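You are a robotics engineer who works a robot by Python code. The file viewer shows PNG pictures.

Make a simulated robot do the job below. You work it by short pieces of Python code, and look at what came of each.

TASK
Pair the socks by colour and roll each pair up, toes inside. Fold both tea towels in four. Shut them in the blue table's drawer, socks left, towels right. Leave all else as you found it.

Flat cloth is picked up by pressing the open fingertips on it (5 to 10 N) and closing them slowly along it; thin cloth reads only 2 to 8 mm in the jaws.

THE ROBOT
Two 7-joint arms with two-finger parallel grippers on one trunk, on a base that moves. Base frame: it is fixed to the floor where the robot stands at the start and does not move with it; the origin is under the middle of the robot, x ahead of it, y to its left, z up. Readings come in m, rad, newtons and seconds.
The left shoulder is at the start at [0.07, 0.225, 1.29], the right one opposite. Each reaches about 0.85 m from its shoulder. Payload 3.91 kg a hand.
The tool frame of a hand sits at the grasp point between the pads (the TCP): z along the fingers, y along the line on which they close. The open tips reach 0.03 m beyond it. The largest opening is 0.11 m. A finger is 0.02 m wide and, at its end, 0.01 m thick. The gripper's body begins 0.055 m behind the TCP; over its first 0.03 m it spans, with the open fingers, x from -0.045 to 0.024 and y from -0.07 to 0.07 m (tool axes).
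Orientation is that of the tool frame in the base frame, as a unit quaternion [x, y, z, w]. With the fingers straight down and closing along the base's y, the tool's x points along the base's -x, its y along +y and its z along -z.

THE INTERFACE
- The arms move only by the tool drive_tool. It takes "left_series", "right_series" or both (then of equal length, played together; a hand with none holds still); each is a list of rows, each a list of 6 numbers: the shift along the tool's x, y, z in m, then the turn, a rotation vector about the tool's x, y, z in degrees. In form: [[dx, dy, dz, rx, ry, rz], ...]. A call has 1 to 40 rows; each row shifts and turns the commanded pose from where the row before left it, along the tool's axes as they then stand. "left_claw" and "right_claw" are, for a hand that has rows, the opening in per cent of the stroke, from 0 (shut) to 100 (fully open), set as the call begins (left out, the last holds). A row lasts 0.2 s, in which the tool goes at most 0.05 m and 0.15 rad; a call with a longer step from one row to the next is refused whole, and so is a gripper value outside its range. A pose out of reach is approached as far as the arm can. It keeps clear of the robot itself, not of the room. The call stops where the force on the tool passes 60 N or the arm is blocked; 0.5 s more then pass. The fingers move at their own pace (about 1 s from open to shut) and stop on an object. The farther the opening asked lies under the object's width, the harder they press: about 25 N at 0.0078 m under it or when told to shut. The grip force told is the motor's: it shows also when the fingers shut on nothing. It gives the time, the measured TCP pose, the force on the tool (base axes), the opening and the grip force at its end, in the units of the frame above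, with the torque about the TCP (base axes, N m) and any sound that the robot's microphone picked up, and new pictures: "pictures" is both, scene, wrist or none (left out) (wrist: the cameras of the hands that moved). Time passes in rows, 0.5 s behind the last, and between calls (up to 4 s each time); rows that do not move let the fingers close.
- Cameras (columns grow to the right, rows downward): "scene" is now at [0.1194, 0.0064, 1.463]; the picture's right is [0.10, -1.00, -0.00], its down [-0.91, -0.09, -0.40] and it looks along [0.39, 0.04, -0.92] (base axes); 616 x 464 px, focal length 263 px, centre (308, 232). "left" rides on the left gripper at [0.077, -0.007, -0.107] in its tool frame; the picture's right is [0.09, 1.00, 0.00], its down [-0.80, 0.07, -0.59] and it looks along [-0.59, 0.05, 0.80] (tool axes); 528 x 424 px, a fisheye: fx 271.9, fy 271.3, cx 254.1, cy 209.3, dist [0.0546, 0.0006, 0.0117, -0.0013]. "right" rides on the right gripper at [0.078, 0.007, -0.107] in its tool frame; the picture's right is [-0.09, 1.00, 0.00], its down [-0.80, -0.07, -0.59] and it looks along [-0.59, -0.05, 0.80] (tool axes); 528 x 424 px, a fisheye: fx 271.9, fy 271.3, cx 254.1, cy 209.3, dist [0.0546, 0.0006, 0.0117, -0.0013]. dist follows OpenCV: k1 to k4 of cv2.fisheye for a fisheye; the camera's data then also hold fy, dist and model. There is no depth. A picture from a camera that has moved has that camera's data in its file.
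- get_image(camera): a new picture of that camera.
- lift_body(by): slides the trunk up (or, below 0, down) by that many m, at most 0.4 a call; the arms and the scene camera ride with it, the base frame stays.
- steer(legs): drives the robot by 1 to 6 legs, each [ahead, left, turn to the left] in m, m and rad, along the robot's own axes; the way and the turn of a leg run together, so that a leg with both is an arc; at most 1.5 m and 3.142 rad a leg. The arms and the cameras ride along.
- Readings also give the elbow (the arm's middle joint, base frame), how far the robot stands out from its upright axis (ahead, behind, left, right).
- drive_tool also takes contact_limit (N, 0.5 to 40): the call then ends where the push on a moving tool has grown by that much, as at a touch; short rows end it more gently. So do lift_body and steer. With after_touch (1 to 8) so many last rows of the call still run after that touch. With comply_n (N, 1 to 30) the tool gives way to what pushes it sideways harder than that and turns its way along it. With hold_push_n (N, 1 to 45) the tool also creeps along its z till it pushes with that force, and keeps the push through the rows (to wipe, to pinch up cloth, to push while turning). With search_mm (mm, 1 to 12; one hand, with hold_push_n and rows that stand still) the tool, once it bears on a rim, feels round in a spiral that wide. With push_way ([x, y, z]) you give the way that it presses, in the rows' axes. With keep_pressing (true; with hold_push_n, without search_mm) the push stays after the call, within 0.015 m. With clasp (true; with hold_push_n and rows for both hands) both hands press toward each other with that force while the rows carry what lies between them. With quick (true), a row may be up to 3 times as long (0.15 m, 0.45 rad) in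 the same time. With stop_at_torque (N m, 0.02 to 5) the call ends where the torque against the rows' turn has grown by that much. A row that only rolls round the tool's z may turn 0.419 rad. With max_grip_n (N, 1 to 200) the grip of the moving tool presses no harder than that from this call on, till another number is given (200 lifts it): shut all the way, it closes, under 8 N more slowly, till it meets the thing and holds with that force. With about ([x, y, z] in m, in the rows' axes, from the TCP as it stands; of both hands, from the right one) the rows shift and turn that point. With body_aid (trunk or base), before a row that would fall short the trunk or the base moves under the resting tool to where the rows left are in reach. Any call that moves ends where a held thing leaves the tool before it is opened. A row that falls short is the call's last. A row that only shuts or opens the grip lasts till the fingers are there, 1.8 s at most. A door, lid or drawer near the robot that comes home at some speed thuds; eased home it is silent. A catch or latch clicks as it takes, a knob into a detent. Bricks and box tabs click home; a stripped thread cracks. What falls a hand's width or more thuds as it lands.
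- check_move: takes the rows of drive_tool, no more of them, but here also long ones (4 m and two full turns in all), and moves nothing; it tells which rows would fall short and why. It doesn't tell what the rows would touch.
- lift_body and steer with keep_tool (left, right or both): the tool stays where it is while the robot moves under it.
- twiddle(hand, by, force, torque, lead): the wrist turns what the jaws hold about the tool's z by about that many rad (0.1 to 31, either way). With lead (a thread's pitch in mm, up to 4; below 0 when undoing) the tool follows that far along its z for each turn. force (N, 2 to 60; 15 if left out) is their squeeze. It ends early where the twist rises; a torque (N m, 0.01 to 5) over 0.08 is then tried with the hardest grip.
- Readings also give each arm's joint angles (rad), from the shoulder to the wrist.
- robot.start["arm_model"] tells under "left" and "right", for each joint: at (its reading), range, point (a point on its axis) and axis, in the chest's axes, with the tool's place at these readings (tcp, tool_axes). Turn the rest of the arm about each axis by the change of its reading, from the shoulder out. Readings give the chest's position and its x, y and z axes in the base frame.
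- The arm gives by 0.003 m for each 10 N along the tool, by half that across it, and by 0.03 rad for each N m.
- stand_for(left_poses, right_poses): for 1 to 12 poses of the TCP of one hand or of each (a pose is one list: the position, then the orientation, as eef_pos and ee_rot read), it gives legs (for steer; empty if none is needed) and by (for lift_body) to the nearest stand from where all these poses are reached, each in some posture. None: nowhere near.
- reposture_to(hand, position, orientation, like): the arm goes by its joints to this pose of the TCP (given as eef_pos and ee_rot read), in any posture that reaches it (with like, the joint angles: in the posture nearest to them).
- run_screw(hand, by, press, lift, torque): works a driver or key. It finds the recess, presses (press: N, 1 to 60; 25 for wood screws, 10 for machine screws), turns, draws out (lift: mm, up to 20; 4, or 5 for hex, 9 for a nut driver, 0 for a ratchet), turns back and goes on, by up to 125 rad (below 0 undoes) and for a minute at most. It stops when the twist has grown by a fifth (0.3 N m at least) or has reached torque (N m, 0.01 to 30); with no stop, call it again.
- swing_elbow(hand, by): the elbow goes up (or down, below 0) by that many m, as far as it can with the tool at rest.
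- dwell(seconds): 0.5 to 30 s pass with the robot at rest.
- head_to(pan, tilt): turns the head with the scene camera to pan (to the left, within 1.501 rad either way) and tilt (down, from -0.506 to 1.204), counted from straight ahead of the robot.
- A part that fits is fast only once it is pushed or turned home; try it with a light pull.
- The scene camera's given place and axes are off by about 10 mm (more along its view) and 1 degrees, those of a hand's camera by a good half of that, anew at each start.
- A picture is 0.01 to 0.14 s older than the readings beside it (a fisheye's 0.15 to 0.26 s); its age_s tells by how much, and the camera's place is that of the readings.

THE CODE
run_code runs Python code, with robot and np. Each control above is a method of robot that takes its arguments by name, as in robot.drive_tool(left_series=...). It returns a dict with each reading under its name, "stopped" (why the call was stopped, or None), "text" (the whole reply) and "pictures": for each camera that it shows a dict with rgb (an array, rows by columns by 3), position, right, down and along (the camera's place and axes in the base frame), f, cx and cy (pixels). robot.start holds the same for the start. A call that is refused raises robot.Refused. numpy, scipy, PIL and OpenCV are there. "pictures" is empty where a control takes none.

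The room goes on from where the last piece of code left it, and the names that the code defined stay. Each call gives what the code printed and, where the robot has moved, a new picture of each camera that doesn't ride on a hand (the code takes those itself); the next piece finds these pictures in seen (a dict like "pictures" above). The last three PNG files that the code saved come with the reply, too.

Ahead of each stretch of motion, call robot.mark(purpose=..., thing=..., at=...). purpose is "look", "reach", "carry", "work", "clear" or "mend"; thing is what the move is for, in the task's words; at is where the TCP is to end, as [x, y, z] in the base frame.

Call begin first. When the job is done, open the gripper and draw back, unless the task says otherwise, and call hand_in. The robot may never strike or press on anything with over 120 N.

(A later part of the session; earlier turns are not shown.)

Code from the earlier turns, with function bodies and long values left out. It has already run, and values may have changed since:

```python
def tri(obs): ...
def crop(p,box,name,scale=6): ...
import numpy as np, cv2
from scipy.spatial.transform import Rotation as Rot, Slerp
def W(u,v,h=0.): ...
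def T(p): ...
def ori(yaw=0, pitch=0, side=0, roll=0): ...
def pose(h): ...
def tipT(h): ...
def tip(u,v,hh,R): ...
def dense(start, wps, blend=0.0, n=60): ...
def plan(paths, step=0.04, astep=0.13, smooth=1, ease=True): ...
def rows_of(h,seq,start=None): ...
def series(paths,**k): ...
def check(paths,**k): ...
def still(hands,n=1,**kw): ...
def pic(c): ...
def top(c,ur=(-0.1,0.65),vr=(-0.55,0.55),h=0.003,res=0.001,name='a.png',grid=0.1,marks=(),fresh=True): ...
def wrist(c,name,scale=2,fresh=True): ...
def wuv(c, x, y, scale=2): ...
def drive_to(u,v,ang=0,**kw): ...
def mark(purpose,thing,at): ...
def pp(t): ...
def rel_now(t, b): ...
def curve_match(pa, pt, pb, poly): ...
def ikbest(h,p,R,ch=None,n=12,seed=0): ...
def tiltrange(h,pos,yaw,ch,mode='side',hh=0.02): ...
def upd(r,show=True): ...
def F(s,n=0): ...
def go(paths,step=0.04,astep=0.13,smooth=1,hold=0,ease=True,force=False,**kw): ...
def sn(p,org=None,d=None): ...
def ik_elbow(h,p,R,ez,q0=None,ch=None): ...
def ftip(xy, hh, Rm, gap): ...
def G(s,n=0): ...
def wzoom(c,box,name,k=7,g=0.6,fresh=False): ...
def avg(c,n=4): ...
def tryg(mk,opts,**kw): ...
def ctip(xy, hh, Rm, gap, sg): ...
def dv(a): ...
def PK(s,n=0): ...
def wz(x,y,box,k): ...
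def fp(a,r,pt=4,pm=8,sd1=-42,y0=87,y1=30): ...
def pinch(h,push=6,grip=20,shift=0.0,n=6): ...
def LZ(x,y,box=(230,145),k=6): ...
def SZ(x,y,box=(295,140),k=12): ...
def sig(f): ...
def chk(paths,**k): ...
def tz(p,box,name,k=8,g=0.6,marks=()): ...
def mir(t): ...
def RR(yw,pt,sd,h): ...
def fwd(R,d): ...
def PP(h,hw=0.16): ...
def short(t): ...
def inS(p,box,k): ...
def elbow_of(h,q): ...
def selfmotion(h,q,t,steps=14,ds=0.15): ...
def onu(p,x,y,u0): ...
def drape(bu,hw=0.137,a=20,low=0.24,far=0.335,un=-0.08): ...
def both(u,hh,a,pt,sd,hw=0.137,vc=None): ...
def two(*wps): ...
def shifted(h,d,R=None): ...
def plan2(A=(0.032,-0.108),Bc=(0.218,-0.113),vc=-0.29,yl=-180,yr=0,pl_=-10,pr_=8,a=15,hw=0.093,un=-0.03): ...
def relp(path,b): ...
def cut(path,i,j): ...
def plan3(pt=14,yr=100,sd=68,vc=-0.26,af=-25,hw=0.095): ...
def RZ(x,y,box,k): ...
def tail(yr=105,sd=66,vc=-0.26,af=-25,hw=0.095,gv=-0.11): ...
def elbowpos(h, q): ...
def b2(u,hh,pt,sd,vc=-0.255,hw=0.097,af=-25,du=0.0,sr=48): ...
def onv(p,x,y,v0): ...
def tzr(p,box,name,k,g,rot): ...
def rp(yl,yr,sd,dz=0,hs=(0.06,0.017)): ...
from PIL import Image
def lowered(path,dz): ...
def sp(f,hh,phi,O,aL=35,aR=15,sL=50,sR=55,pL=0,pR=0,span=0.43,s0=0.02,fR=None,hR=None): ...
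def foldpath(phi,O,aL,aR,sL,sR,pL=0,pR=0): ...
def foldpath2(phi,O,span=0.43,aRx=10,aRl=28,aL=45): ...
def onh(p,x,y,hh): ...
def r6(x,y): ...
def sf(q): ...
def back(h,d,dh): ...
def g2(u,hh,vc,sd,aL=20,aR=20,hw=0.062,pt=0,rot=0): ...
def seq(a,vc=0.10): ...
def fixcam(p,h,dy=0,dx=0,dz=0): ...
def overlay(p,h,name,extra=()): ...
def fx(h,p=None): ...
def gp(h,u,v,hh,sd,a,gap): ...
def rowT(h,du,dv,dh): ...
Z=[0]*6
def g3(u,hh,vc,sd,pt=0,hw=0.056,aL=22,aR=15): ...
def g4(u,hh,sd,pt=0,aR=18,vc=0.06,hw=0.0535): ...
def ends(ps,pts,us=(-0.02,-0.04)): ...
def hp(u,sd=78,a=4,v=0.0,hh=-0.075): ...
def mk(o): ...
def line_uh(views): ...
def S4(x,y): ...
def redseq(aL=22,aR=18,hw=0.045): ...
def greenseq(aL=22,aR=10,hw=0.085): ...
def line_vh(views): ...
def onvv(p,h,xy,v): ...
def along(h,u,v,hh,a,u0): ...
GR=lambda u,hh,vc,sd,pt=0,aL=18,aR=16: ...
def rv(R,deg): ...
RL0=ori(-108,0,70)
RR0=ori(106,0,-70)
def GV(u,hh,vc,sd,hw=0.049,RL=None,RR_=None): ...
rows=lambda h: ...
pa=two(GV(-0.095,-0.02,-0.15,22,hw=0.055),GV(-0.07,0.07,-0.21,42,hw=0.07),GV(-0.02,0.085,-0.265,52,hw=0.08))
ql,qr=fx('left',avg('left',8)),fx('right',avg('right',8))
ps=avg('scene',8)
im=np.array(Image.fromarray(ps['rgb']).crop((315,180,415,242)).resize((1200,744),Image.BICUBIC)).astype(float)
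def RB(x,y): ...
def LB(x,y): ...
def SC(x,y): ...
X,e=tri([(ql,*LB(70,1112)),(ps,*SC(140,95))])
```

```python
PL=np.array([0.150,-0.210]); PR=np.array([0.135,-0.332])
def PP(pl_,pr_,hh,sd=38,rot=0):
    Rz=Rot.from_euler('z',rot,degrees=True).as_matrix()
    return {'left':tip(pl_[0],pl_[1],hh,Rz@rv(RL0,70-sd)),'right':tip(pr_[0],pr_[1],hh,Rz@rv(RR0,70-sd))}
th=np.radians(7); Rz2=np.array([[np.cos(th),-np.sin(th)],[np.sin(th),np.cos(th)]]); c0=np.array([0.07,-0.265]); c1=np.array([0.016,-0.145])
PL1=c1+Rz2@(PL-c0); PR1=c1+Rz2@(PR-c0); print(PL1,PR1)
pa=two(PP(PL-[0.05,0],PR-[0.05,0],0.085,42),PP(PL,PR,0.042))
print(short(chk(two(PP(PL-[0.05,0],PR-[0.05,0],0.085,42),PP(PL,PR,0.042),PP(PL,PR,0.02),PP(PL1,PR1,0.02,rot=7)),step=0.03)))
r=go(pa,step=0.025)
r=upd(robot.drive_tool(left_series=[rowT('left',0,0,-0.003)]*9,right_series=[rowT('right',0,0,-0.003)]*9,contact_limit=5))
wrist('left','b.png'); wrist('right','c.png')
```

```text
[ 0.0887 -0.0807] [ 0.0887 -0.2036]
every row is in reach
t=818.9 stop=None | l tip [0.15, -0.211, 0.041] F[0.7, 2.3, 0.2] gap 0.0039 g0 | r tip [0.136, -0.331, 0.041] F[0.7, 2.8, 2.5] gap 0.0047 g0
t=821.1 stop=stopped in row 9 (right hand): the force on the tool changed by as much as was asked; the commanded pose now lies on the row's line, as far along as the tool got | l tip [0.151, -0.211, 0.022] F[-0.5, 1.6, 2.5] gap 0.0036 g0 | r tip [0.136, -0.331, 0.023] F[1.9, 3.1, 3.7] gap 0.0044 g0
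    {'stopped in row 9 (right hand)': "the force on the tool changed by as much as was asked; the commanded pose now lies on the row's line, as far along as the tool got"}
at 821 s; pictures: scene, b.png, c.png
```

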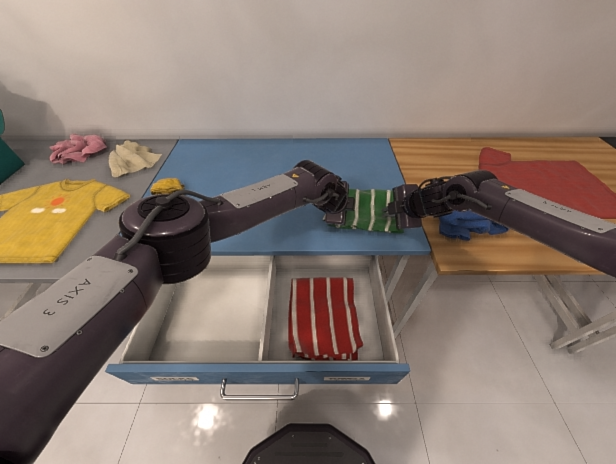

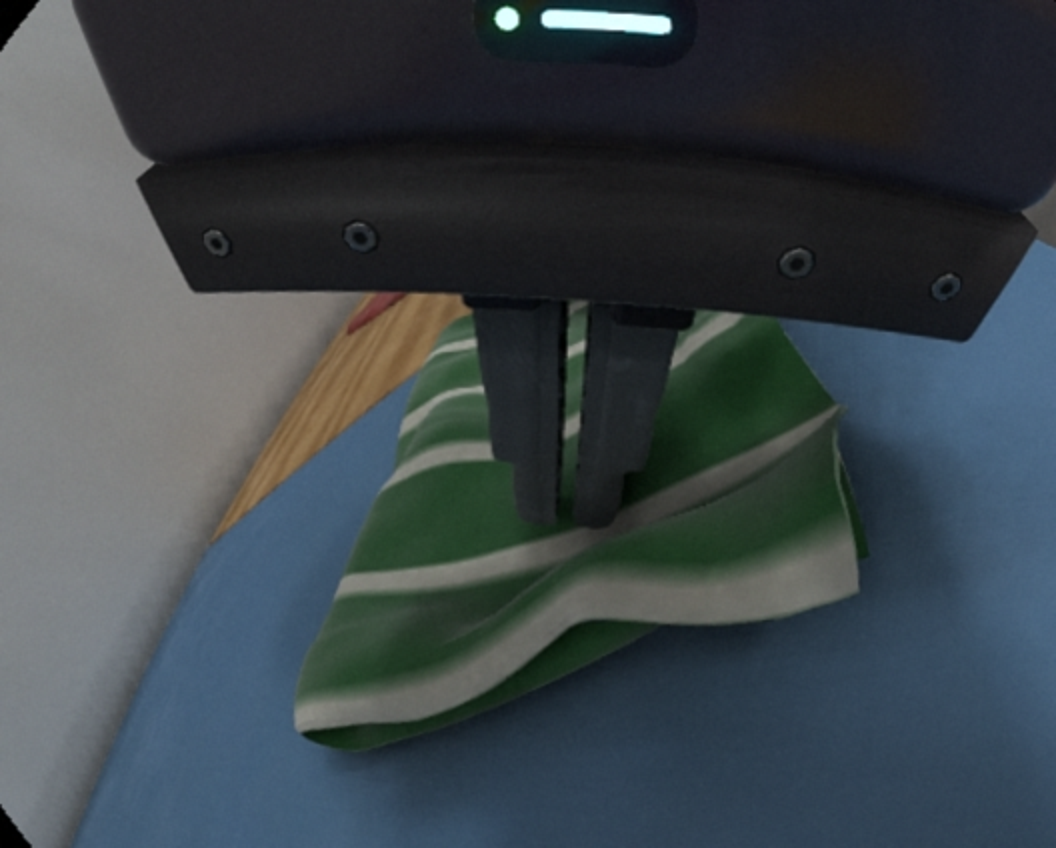

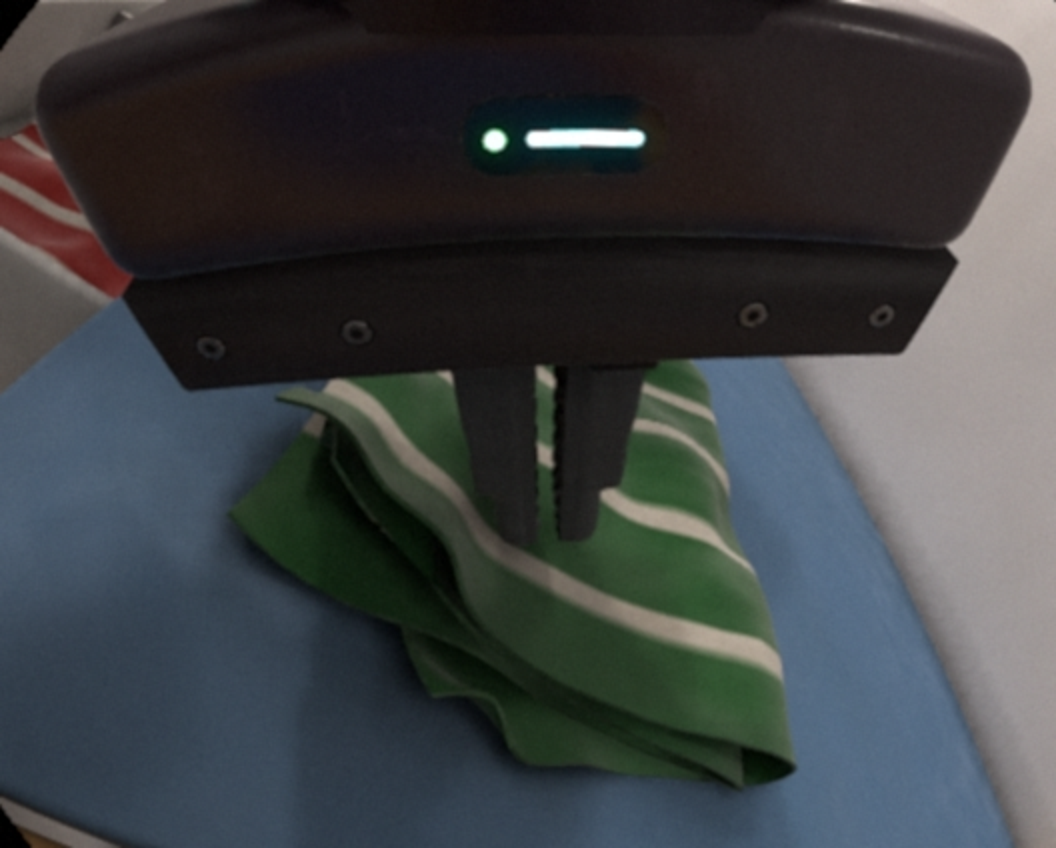

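```python
mark('carry','green tea towel',W(0.09,-0.14,0.022))
hl=tipT('left')[2]-0.0013; hr=tipT('right')[2]-0.0013
def PP2(pl_,pr_,rot):
    a=PP(pl_,pr_,hl,rot=rot); b=PP(pl_,pr_,hr,rot=rot); return {'left':a['left'],'right':b['right']}
r=upd(robot.drive_tool(left_series=[rowT('left',0,0,-0.0013)],right_series=[rowT('right',0,0,-0.0013)]))
r=go(two(PP2(PL1,PR1,7)),step=0.014)
avg('left',4); avg('right',6)
overlay(fx('left'),'left','b.png'); overlay(fx('right'),'right','c.png')
ps=avg('scene',4); crop(ps,(240,160,480,400),'a.png',4)
```

```text
t=821.6 stop=None | l tip [0.15, -0.211, 0.022] F[-0.1, 1.0, 3.8] gap 0.0034 g0 | r tip [0.136, -0.331, 0.023] F[1.5, 3.4, 6.4] gap 0.0042 g0
t=824.5 stop=None | l tip [0.088, -0.081, 0.022] F[2.0, 1.0, 4.3] gap 0.0034 g0 | r tip [0.089, -0.204, 0.022] F[0.1, 2.7, 8.0] gap 0.0039 g0
at 824 s; pictures: scene, b.png, c.png, a.png
```

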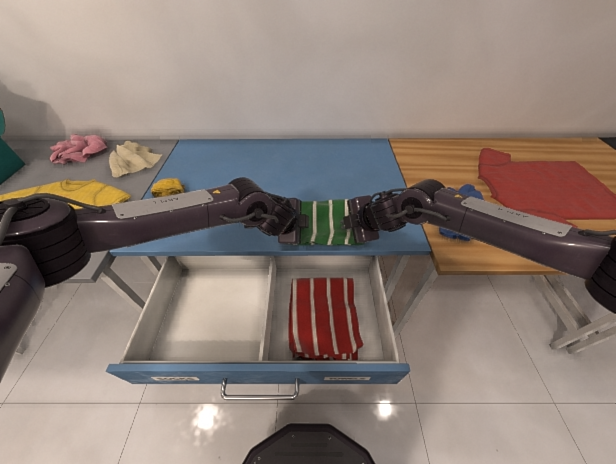

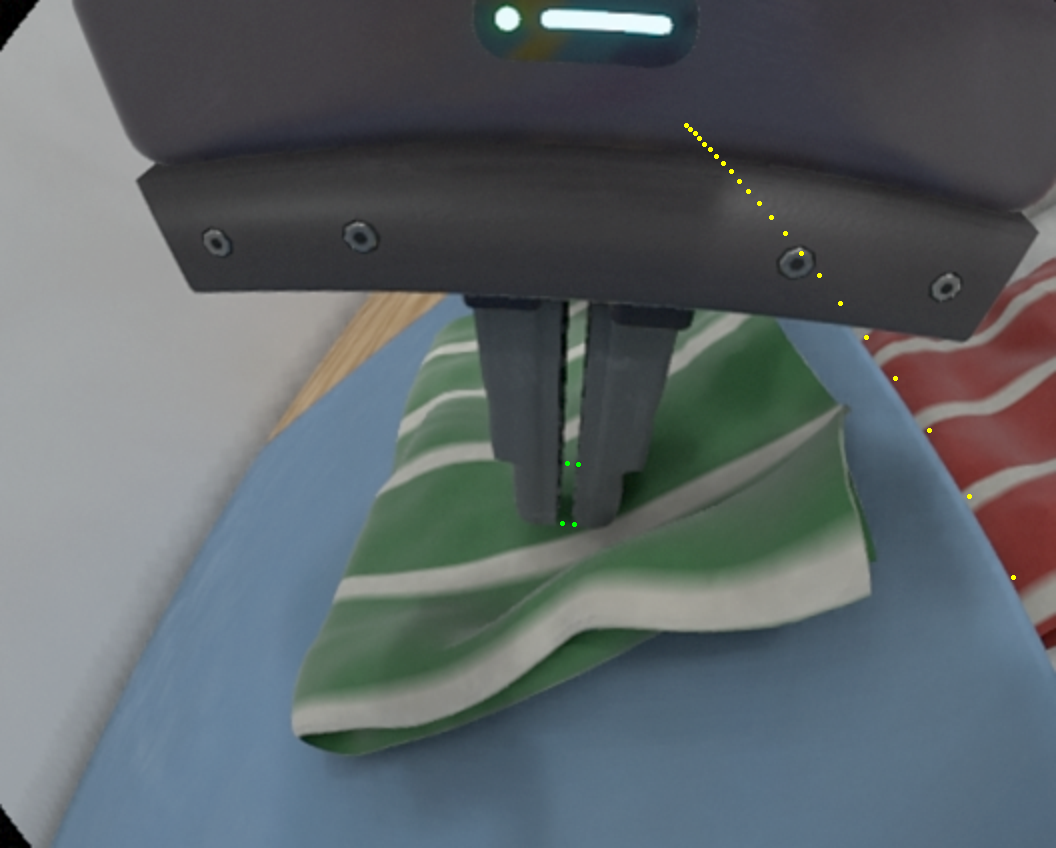

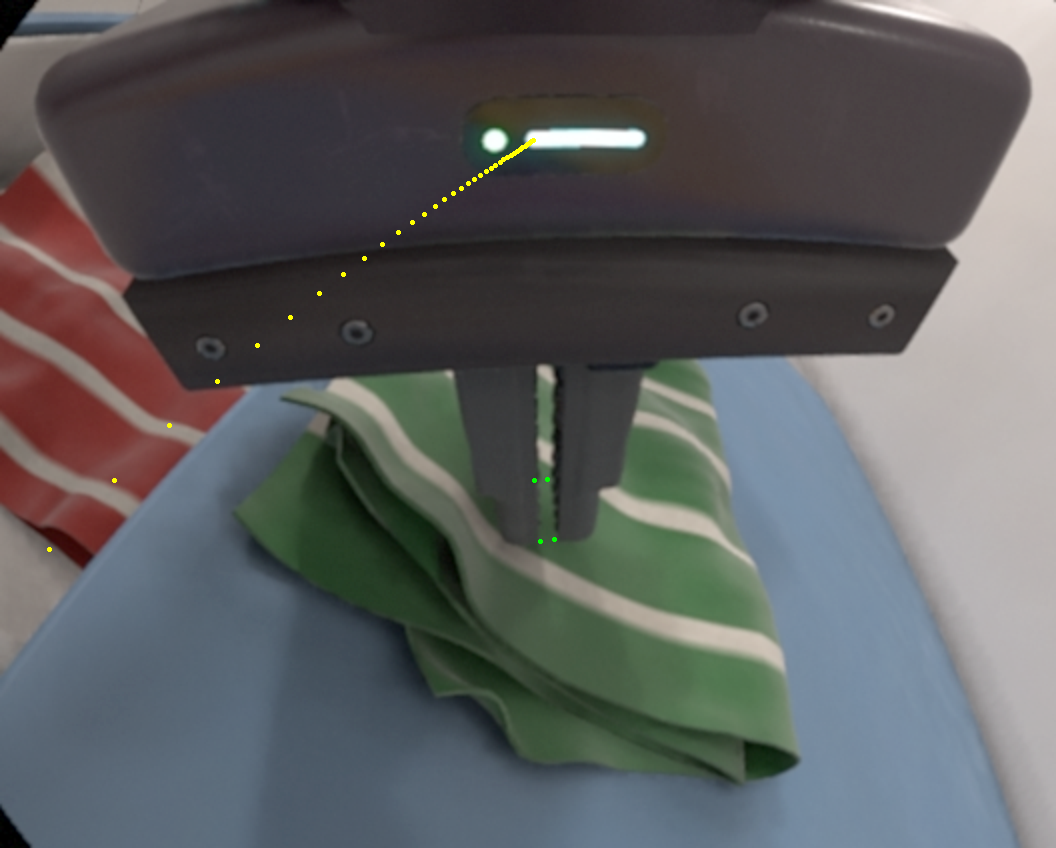

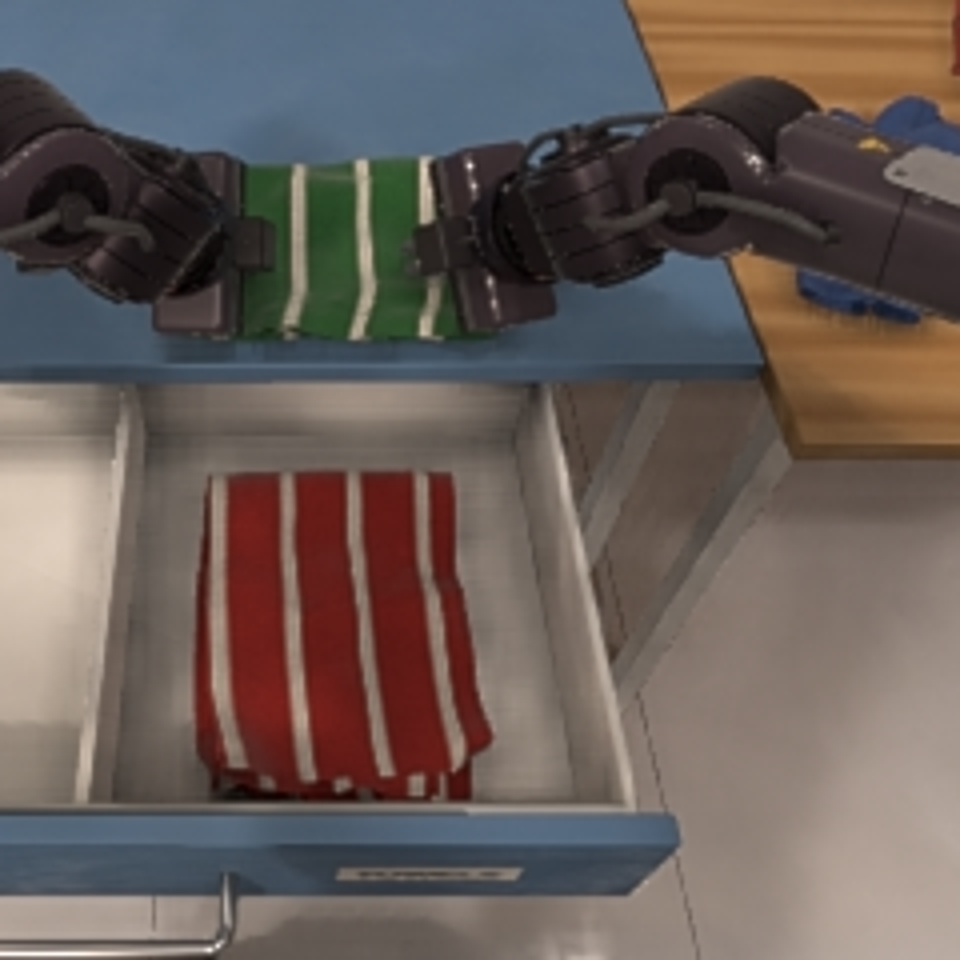

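```python
qr=fx('right'); ql=fx('left')
for nm,xy,hs in [('3rd corner',(235,513),(0.012,0.018)),('3rd side',(310,582),(0.014,0.02)),('3rd side2',(405,625),(0.014,0.02)),('3rd side3',(530,695),(0.014,0.02)),('bottom corner',(435,695),(0.012,0.02)),('wrinkle',(480,697),(0.02,0.028)),('bottom side',(530,760),(0.012,)),('bottom side2',(630,768),(0.012,)),('inner fold',(745,782),(0.014,)),('outer fold',(800,762),(0.025,)),('T corner',(282,398),(0.03,0.04,0.05)),('2nd corner',(338,460),(0.025,0.035)),('edge',(100,550),(0.01,))]:
    print(nm,[onh(qr,*wuv('right',*xy),hh)[:2].tolist() for hh in hs])
for nm,xy,hs in [('top fold corner',(871,595),(0.025,0.035)),('bottom fold corner',(875,560),(0.014,)),('far left',(293,735),(0.025,)),('edge',(990,550),(0.01,))]:
    print(nm,[onh(ql,*wuv('left',*xy),hh)[:2].tolist() for hh in hs])
tz(qr,(105,180,410,400),'a.png',k=4,g=0.55)
```

```text
3rd corner [[0.0208, -0.2509], [0.0216, -0.2549]]
3rd side [[0.0419, -0.2569], [0.0414, -0.2606]]
3rd side2 [[0.0644, -0.2546], [0.0626, -0.2584]]
3rd side3 [[0.099, -0.2566], [0.0951, -0.2603]]
bottom corner [[0.0764, -0.2658], [0.0731, -0.27]]
wrinkle [[0.0829, -0.266], [0.0788, -0.2704]]
bottom side [[0.1028, -0.2715]]
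bottom side2 [[0.1342, -0.2643]]
inner fold [[0.183, -0.2577]]
outer fold [[0.2003, -0.2507]]
T corner [[0.0159, -0.232], [0.018, -0.2422], [0.02, -0.2524]]
2nd corner [[0.0335, -0.2332], [0.0335, -0.2427]]
edge [[0.0035, -0.2742]]
top fold corner [[0.0213, -0.0201], [0.0209, -0.015]]
bottom fold corner [[0.0188, -0.0326]]
far left [[0.1958, -0.0189]]
edge [[-0.0025, -0.0269]]
at 824 s; pictures: a.png
```

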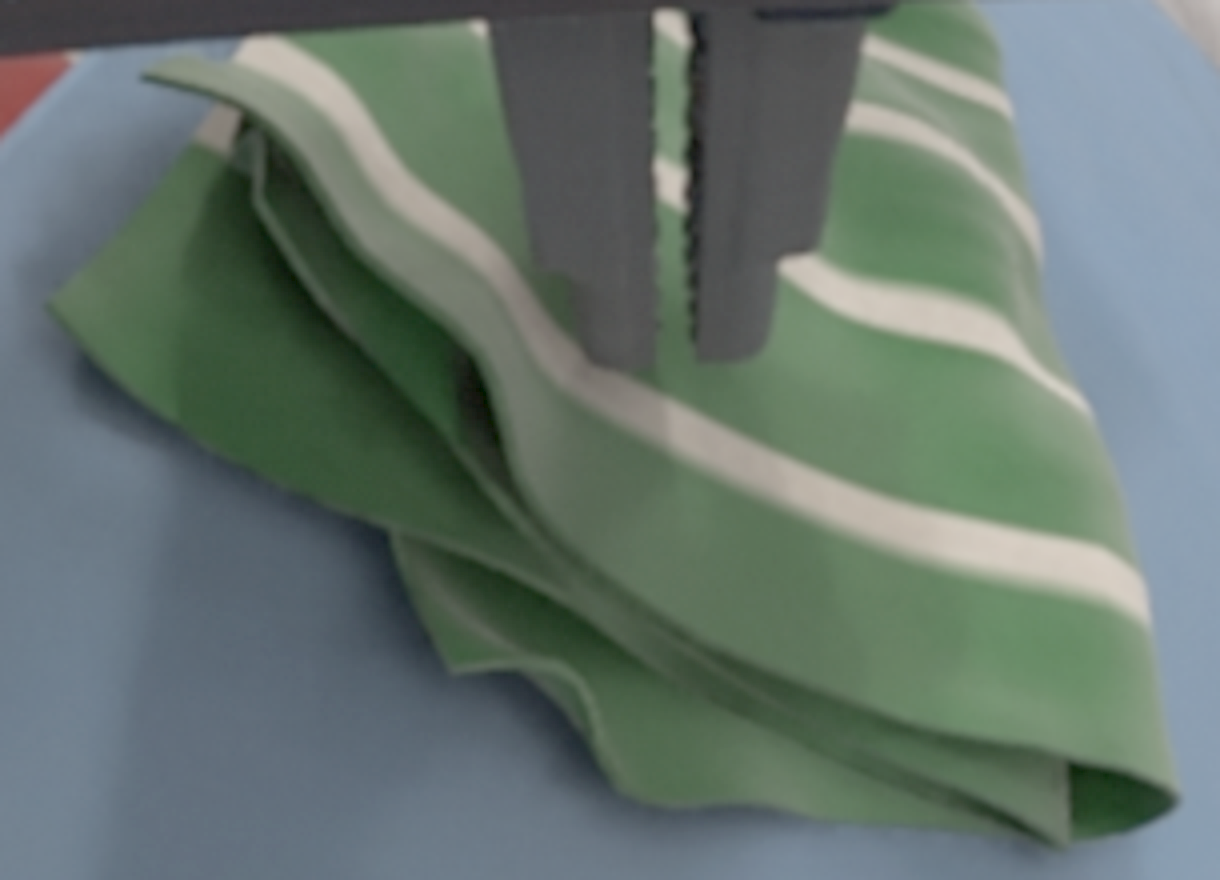

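```python
uax=np.array(W(1,0,0))-np.array(W(0,0,0))
def ru(R,deg): return Rot.from_rotvec(uax*np.radians(deg)).as_matrix()@R
RLp=ru(ori(-90,0,20),-28); RRp=ru(ori(90,0,-20),-4)
print(np.round(T(RLp[:,2]+np.array(W(0,0,0))),2),np.round(T(RRp[:,2]+np.array(W(0,0,0))),2))
def mid(Ra,Rb): return Rot.from_matrix([Ra,Rb]).mean().as_matrix()
Lp,Rp=pose('left'),pose('right')
pa={'left':[(Lp[0]+[0,0,0.035],Lp[1]),tip(0.055,-0.15,0.075,mid(Lp[1],RLp)),tip(0.041,-0.203,0.058,RLp),tip(0.041,-0.203,0.024,RLp)],
    'right':[(Rp[0]+[0,0,0.035],Rp[1]),tip(0.095,-0.255,0.07,mid(Rp[1],RRp)),tip(0.099,-0.276,0.05,RRp),tip(0.099,-0.274,0.026,RRp)]}
test={h:pa[h]+[pa[h][-1] if h=='left' else tip(0.05,-0.272,0.014,RRp)] for h in pa}
print(short(chk(test,step=0.02)))
mark('work','green tea towel',W(0.055,-0.272,0.015))
r=go(pa,step=0.02)
avg('left',3); avg('right',6)
overlay(fx('left'),'left','b.png'); tz(fx('right'),(150,180,400,380),'c.png',k=5,g=0.55,marks=[(0.088,-0.262,0.011),(0.088,-0.282,0.011)])
```

```text
[ 0.34 -0.44 -0.83] [ 0.34 -0.07 -0.94]
every row is in reach
t=827.3 stop=None | l tip [0.042, -0.202, 0.022] F[0.8, 1.4, 2.4] gap 0.0039 g0 | r tip [0.099, -0.273, 0.023] F[-0.6, 0.8, 1.3] gap 0.0047 g0
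at 827 s; pictures: scene, b.png, c.png
```

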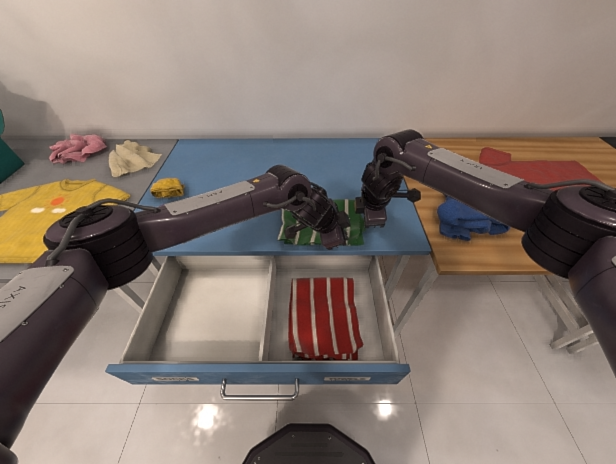

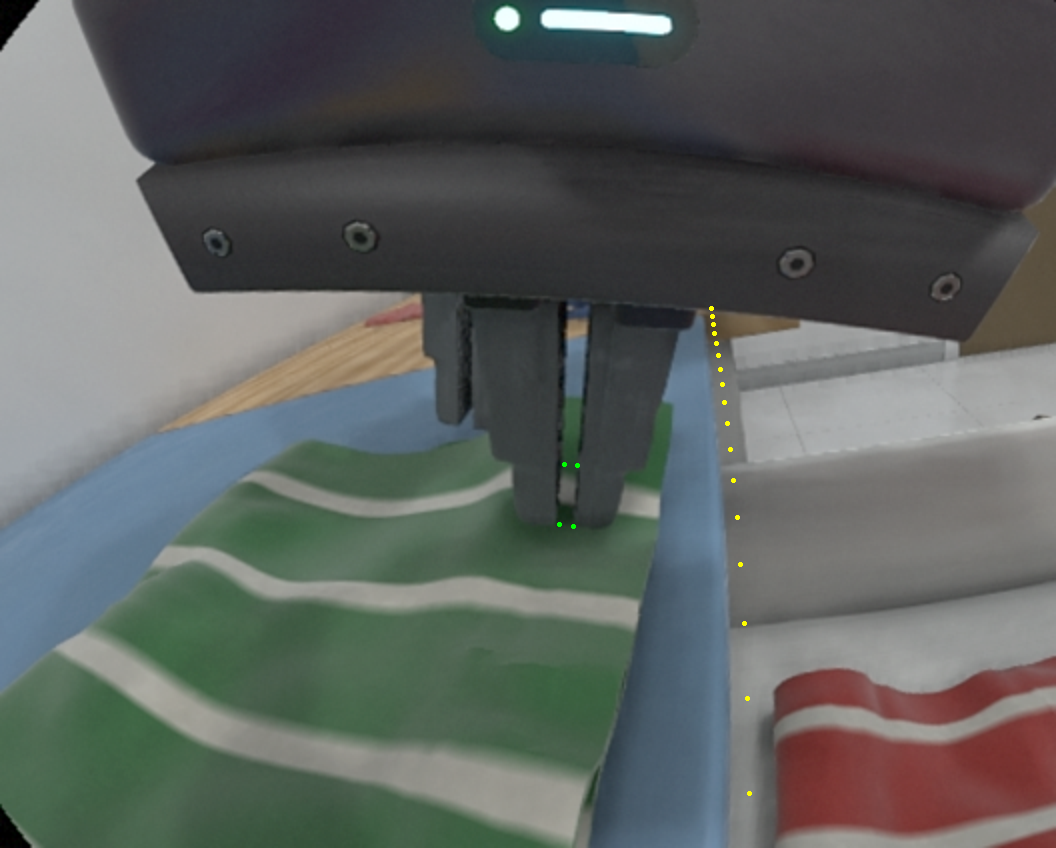

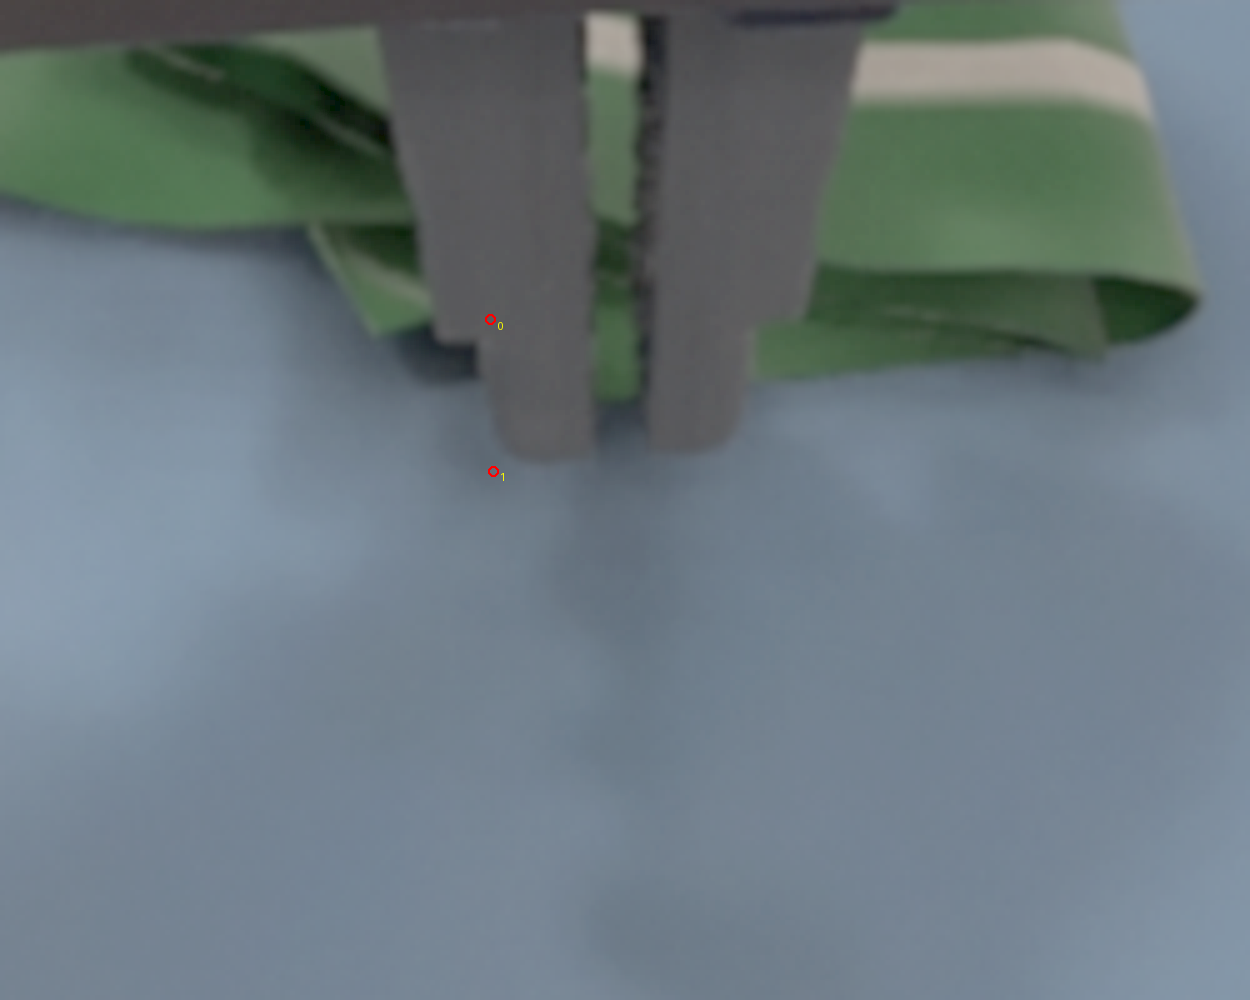

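```python
r=upd(robot.drive_tool(left_series=[rowT('left',0,0,-0.0012)]*4+[Z],right_series=[rowT('right',0,0.0025,-0.002)]*2+[rowT('right',0,0,-0.002)]*2+[rowT('right',0,0,-0.0015)]))
print(tipT('left'),tipT('right'))
avg('right',3); tz(fx('right'),(120,180,400,380),'a.png',k=4,g=0.55)
```

```text
t=828.5 stop=None | l tip [0.042, -0.202, 0.021] F[0.6, 1.4, 7.8] gap 0.0034 g0 | r tip [0.099, -0.267, 0.017] F[-0.2, 0.2, 6.8] gap 0.0044 g0
[ 0.0423 -0.202   0.0207] [ 0.0989 -0.2675  0.0169]
at 829 s; pictures: scene, a.png
```

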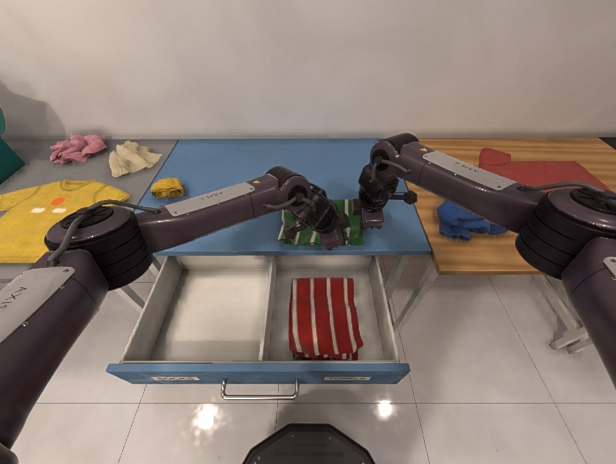

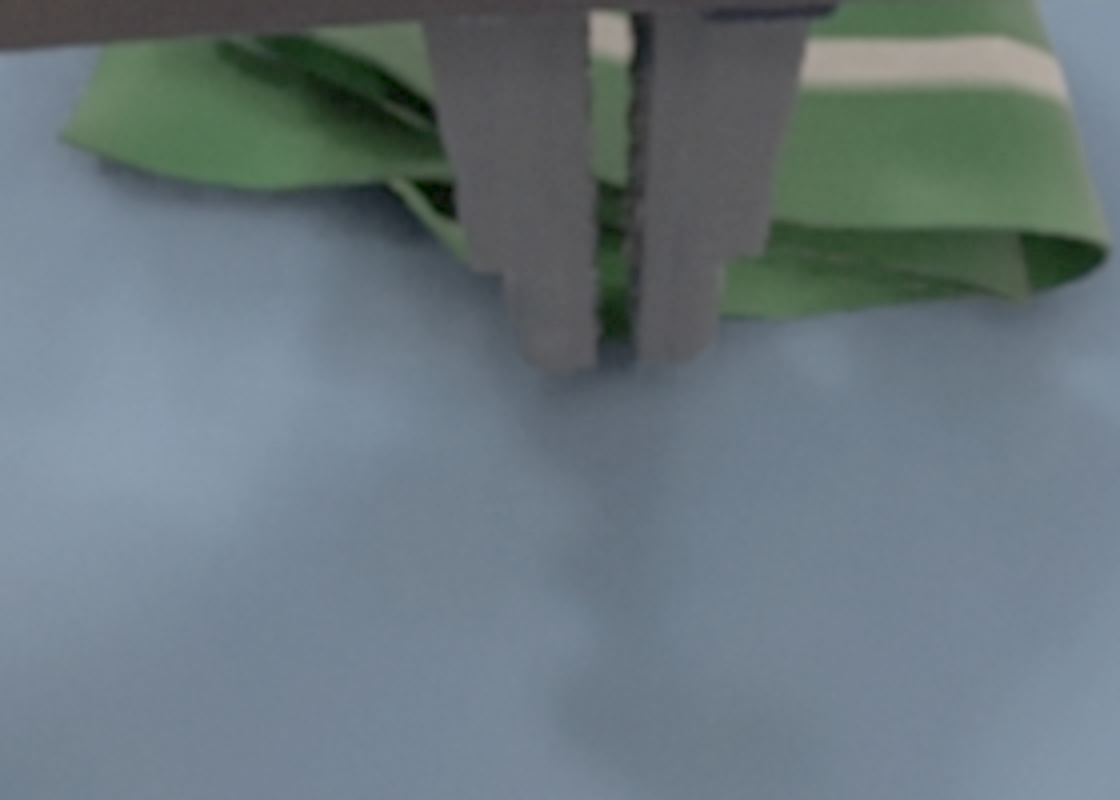

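```python
r=upd(robot.drive_tool(right_series=[rowT('right',-0.003,0,0.0003)]+[rowT('right',-0.005,-0.0002,0)]*7+[rowT('right',-0.003,0,0)]))
avg('right',4); tz(fx('right'),(150,180,480,380),'a.png',k=4,g=0.55)
wrist('left','b.png')
ps=avg('scene',4); crop(ps,(260,185,400,265),'c.png',8)
```

```text
t=830.6 stop=None | l tip [0.042, -0.202, 0.021] F[0.1, 1.7, 8.4] gap 0.0034 g0 | r tip [0.059, -0.269, 0.017] F[2.0, 2.7, 5.9] gap 0.0042 g0
at 831 s; pictures: scene, a.png, b.png, c.png
```

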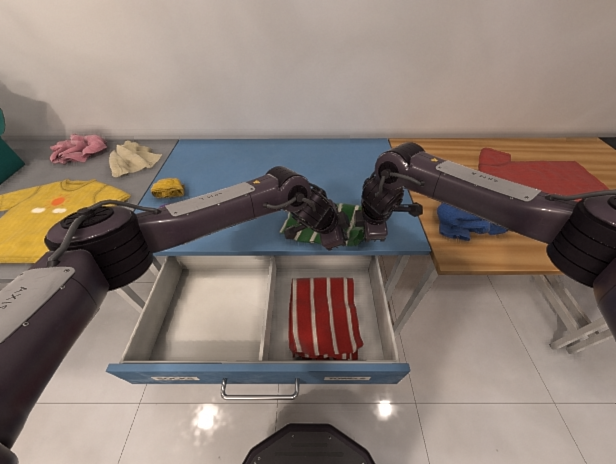

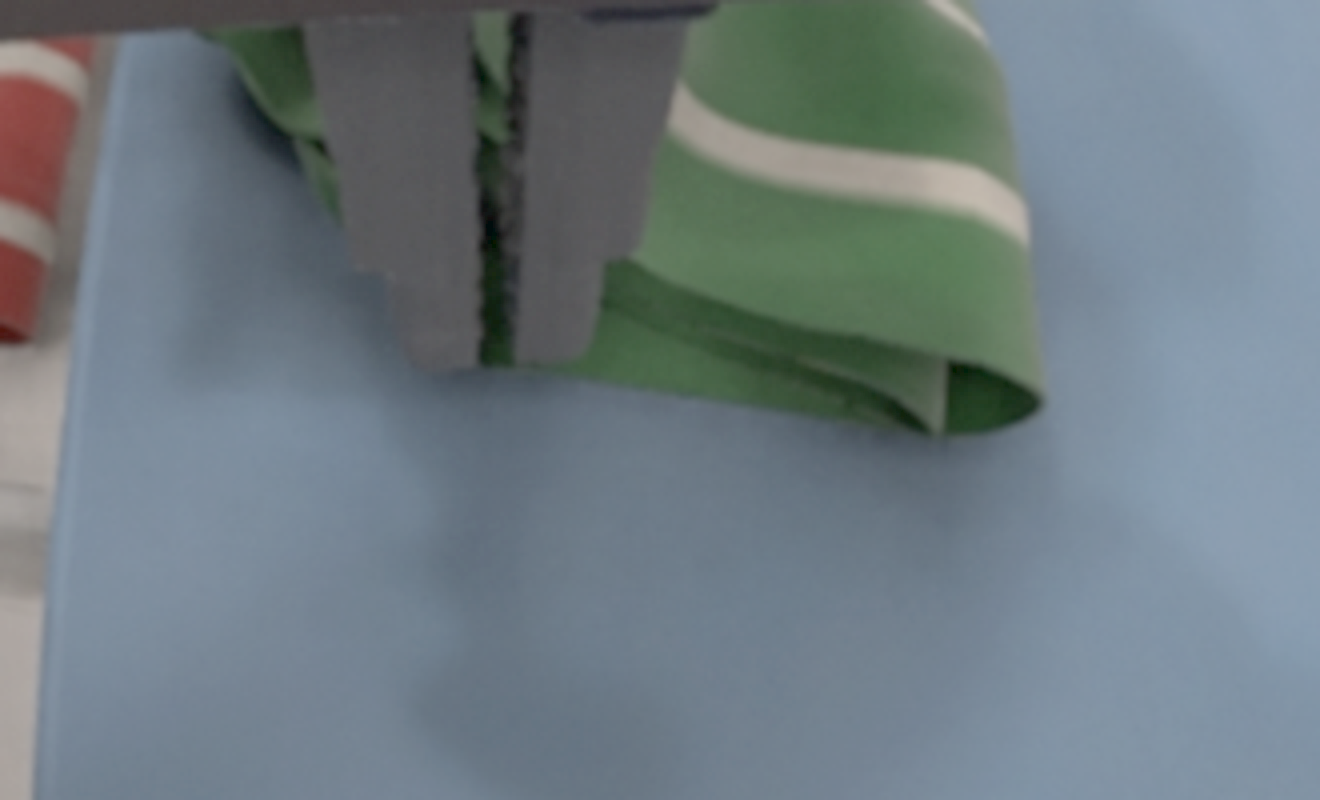

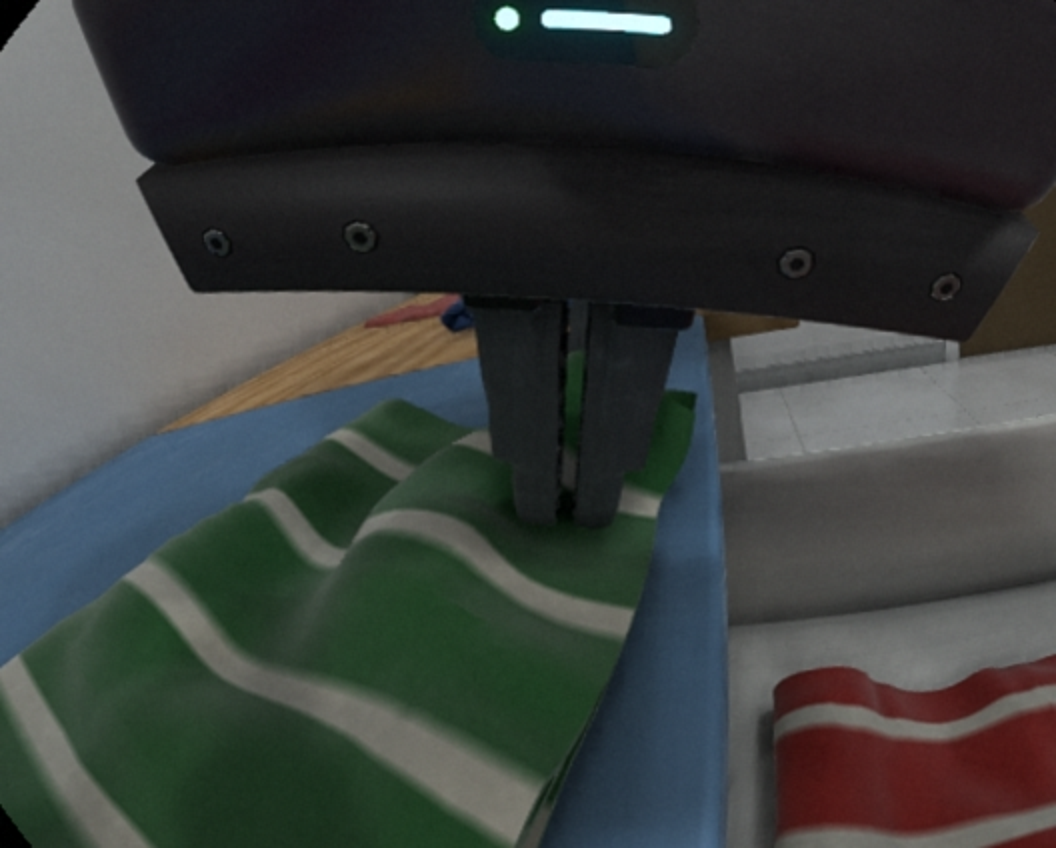

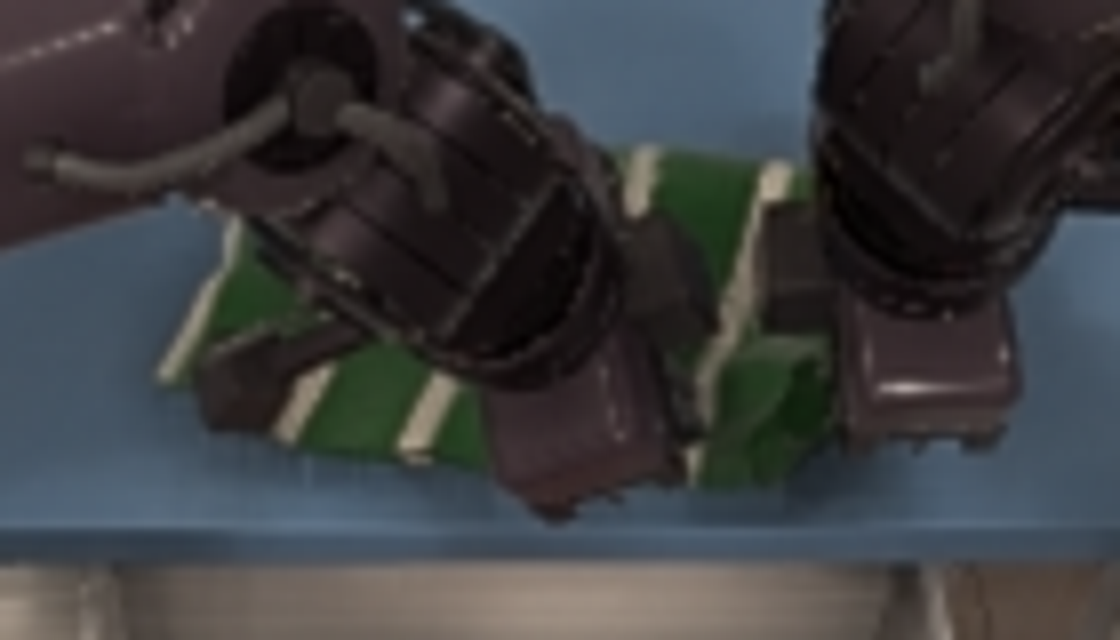

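```python
Lp,Rp=pose('left'),pose('right')
A=PP([0.085,-0.09],[0.07,-0.215],0.085,40,rot=0)
pa={'left':[(Lp[0]+[0,0,0.03],Lp[1]),tip(0.05,-0.17,0.085,mid(Lp[1],A['left'][1])),A['left']],
    'right':[(Rp[0]+[0,0,0.004],Rp[1]),tip(0.06,-0.275,0.07,Rp[1]),A['right']]}
r=go(pa,step=0.018)
avg('left',4); avg('right',6)
tz(fx('left'),(130,150,460,424),'b.png',k=3,g=0.6); tz(fx('right'),(130,180,420,424),'c.png',k=4,g=0.55)
ps=avg('scene',4); crop(ps,(260,185,400,265),'a.png',8)
```

```text
t=833.6 stop=None | l tip [0.085, -0.09, 0.081] F[-0.8, 1.7, 1.0] gap 0.0039 g0 | r tip [0.069, -0.216, 0.083] F[0.2, 3.9, 3.3] gap 0.0047 g0
at 834 s; pictures: scene, b.png, c.png, a.png
```

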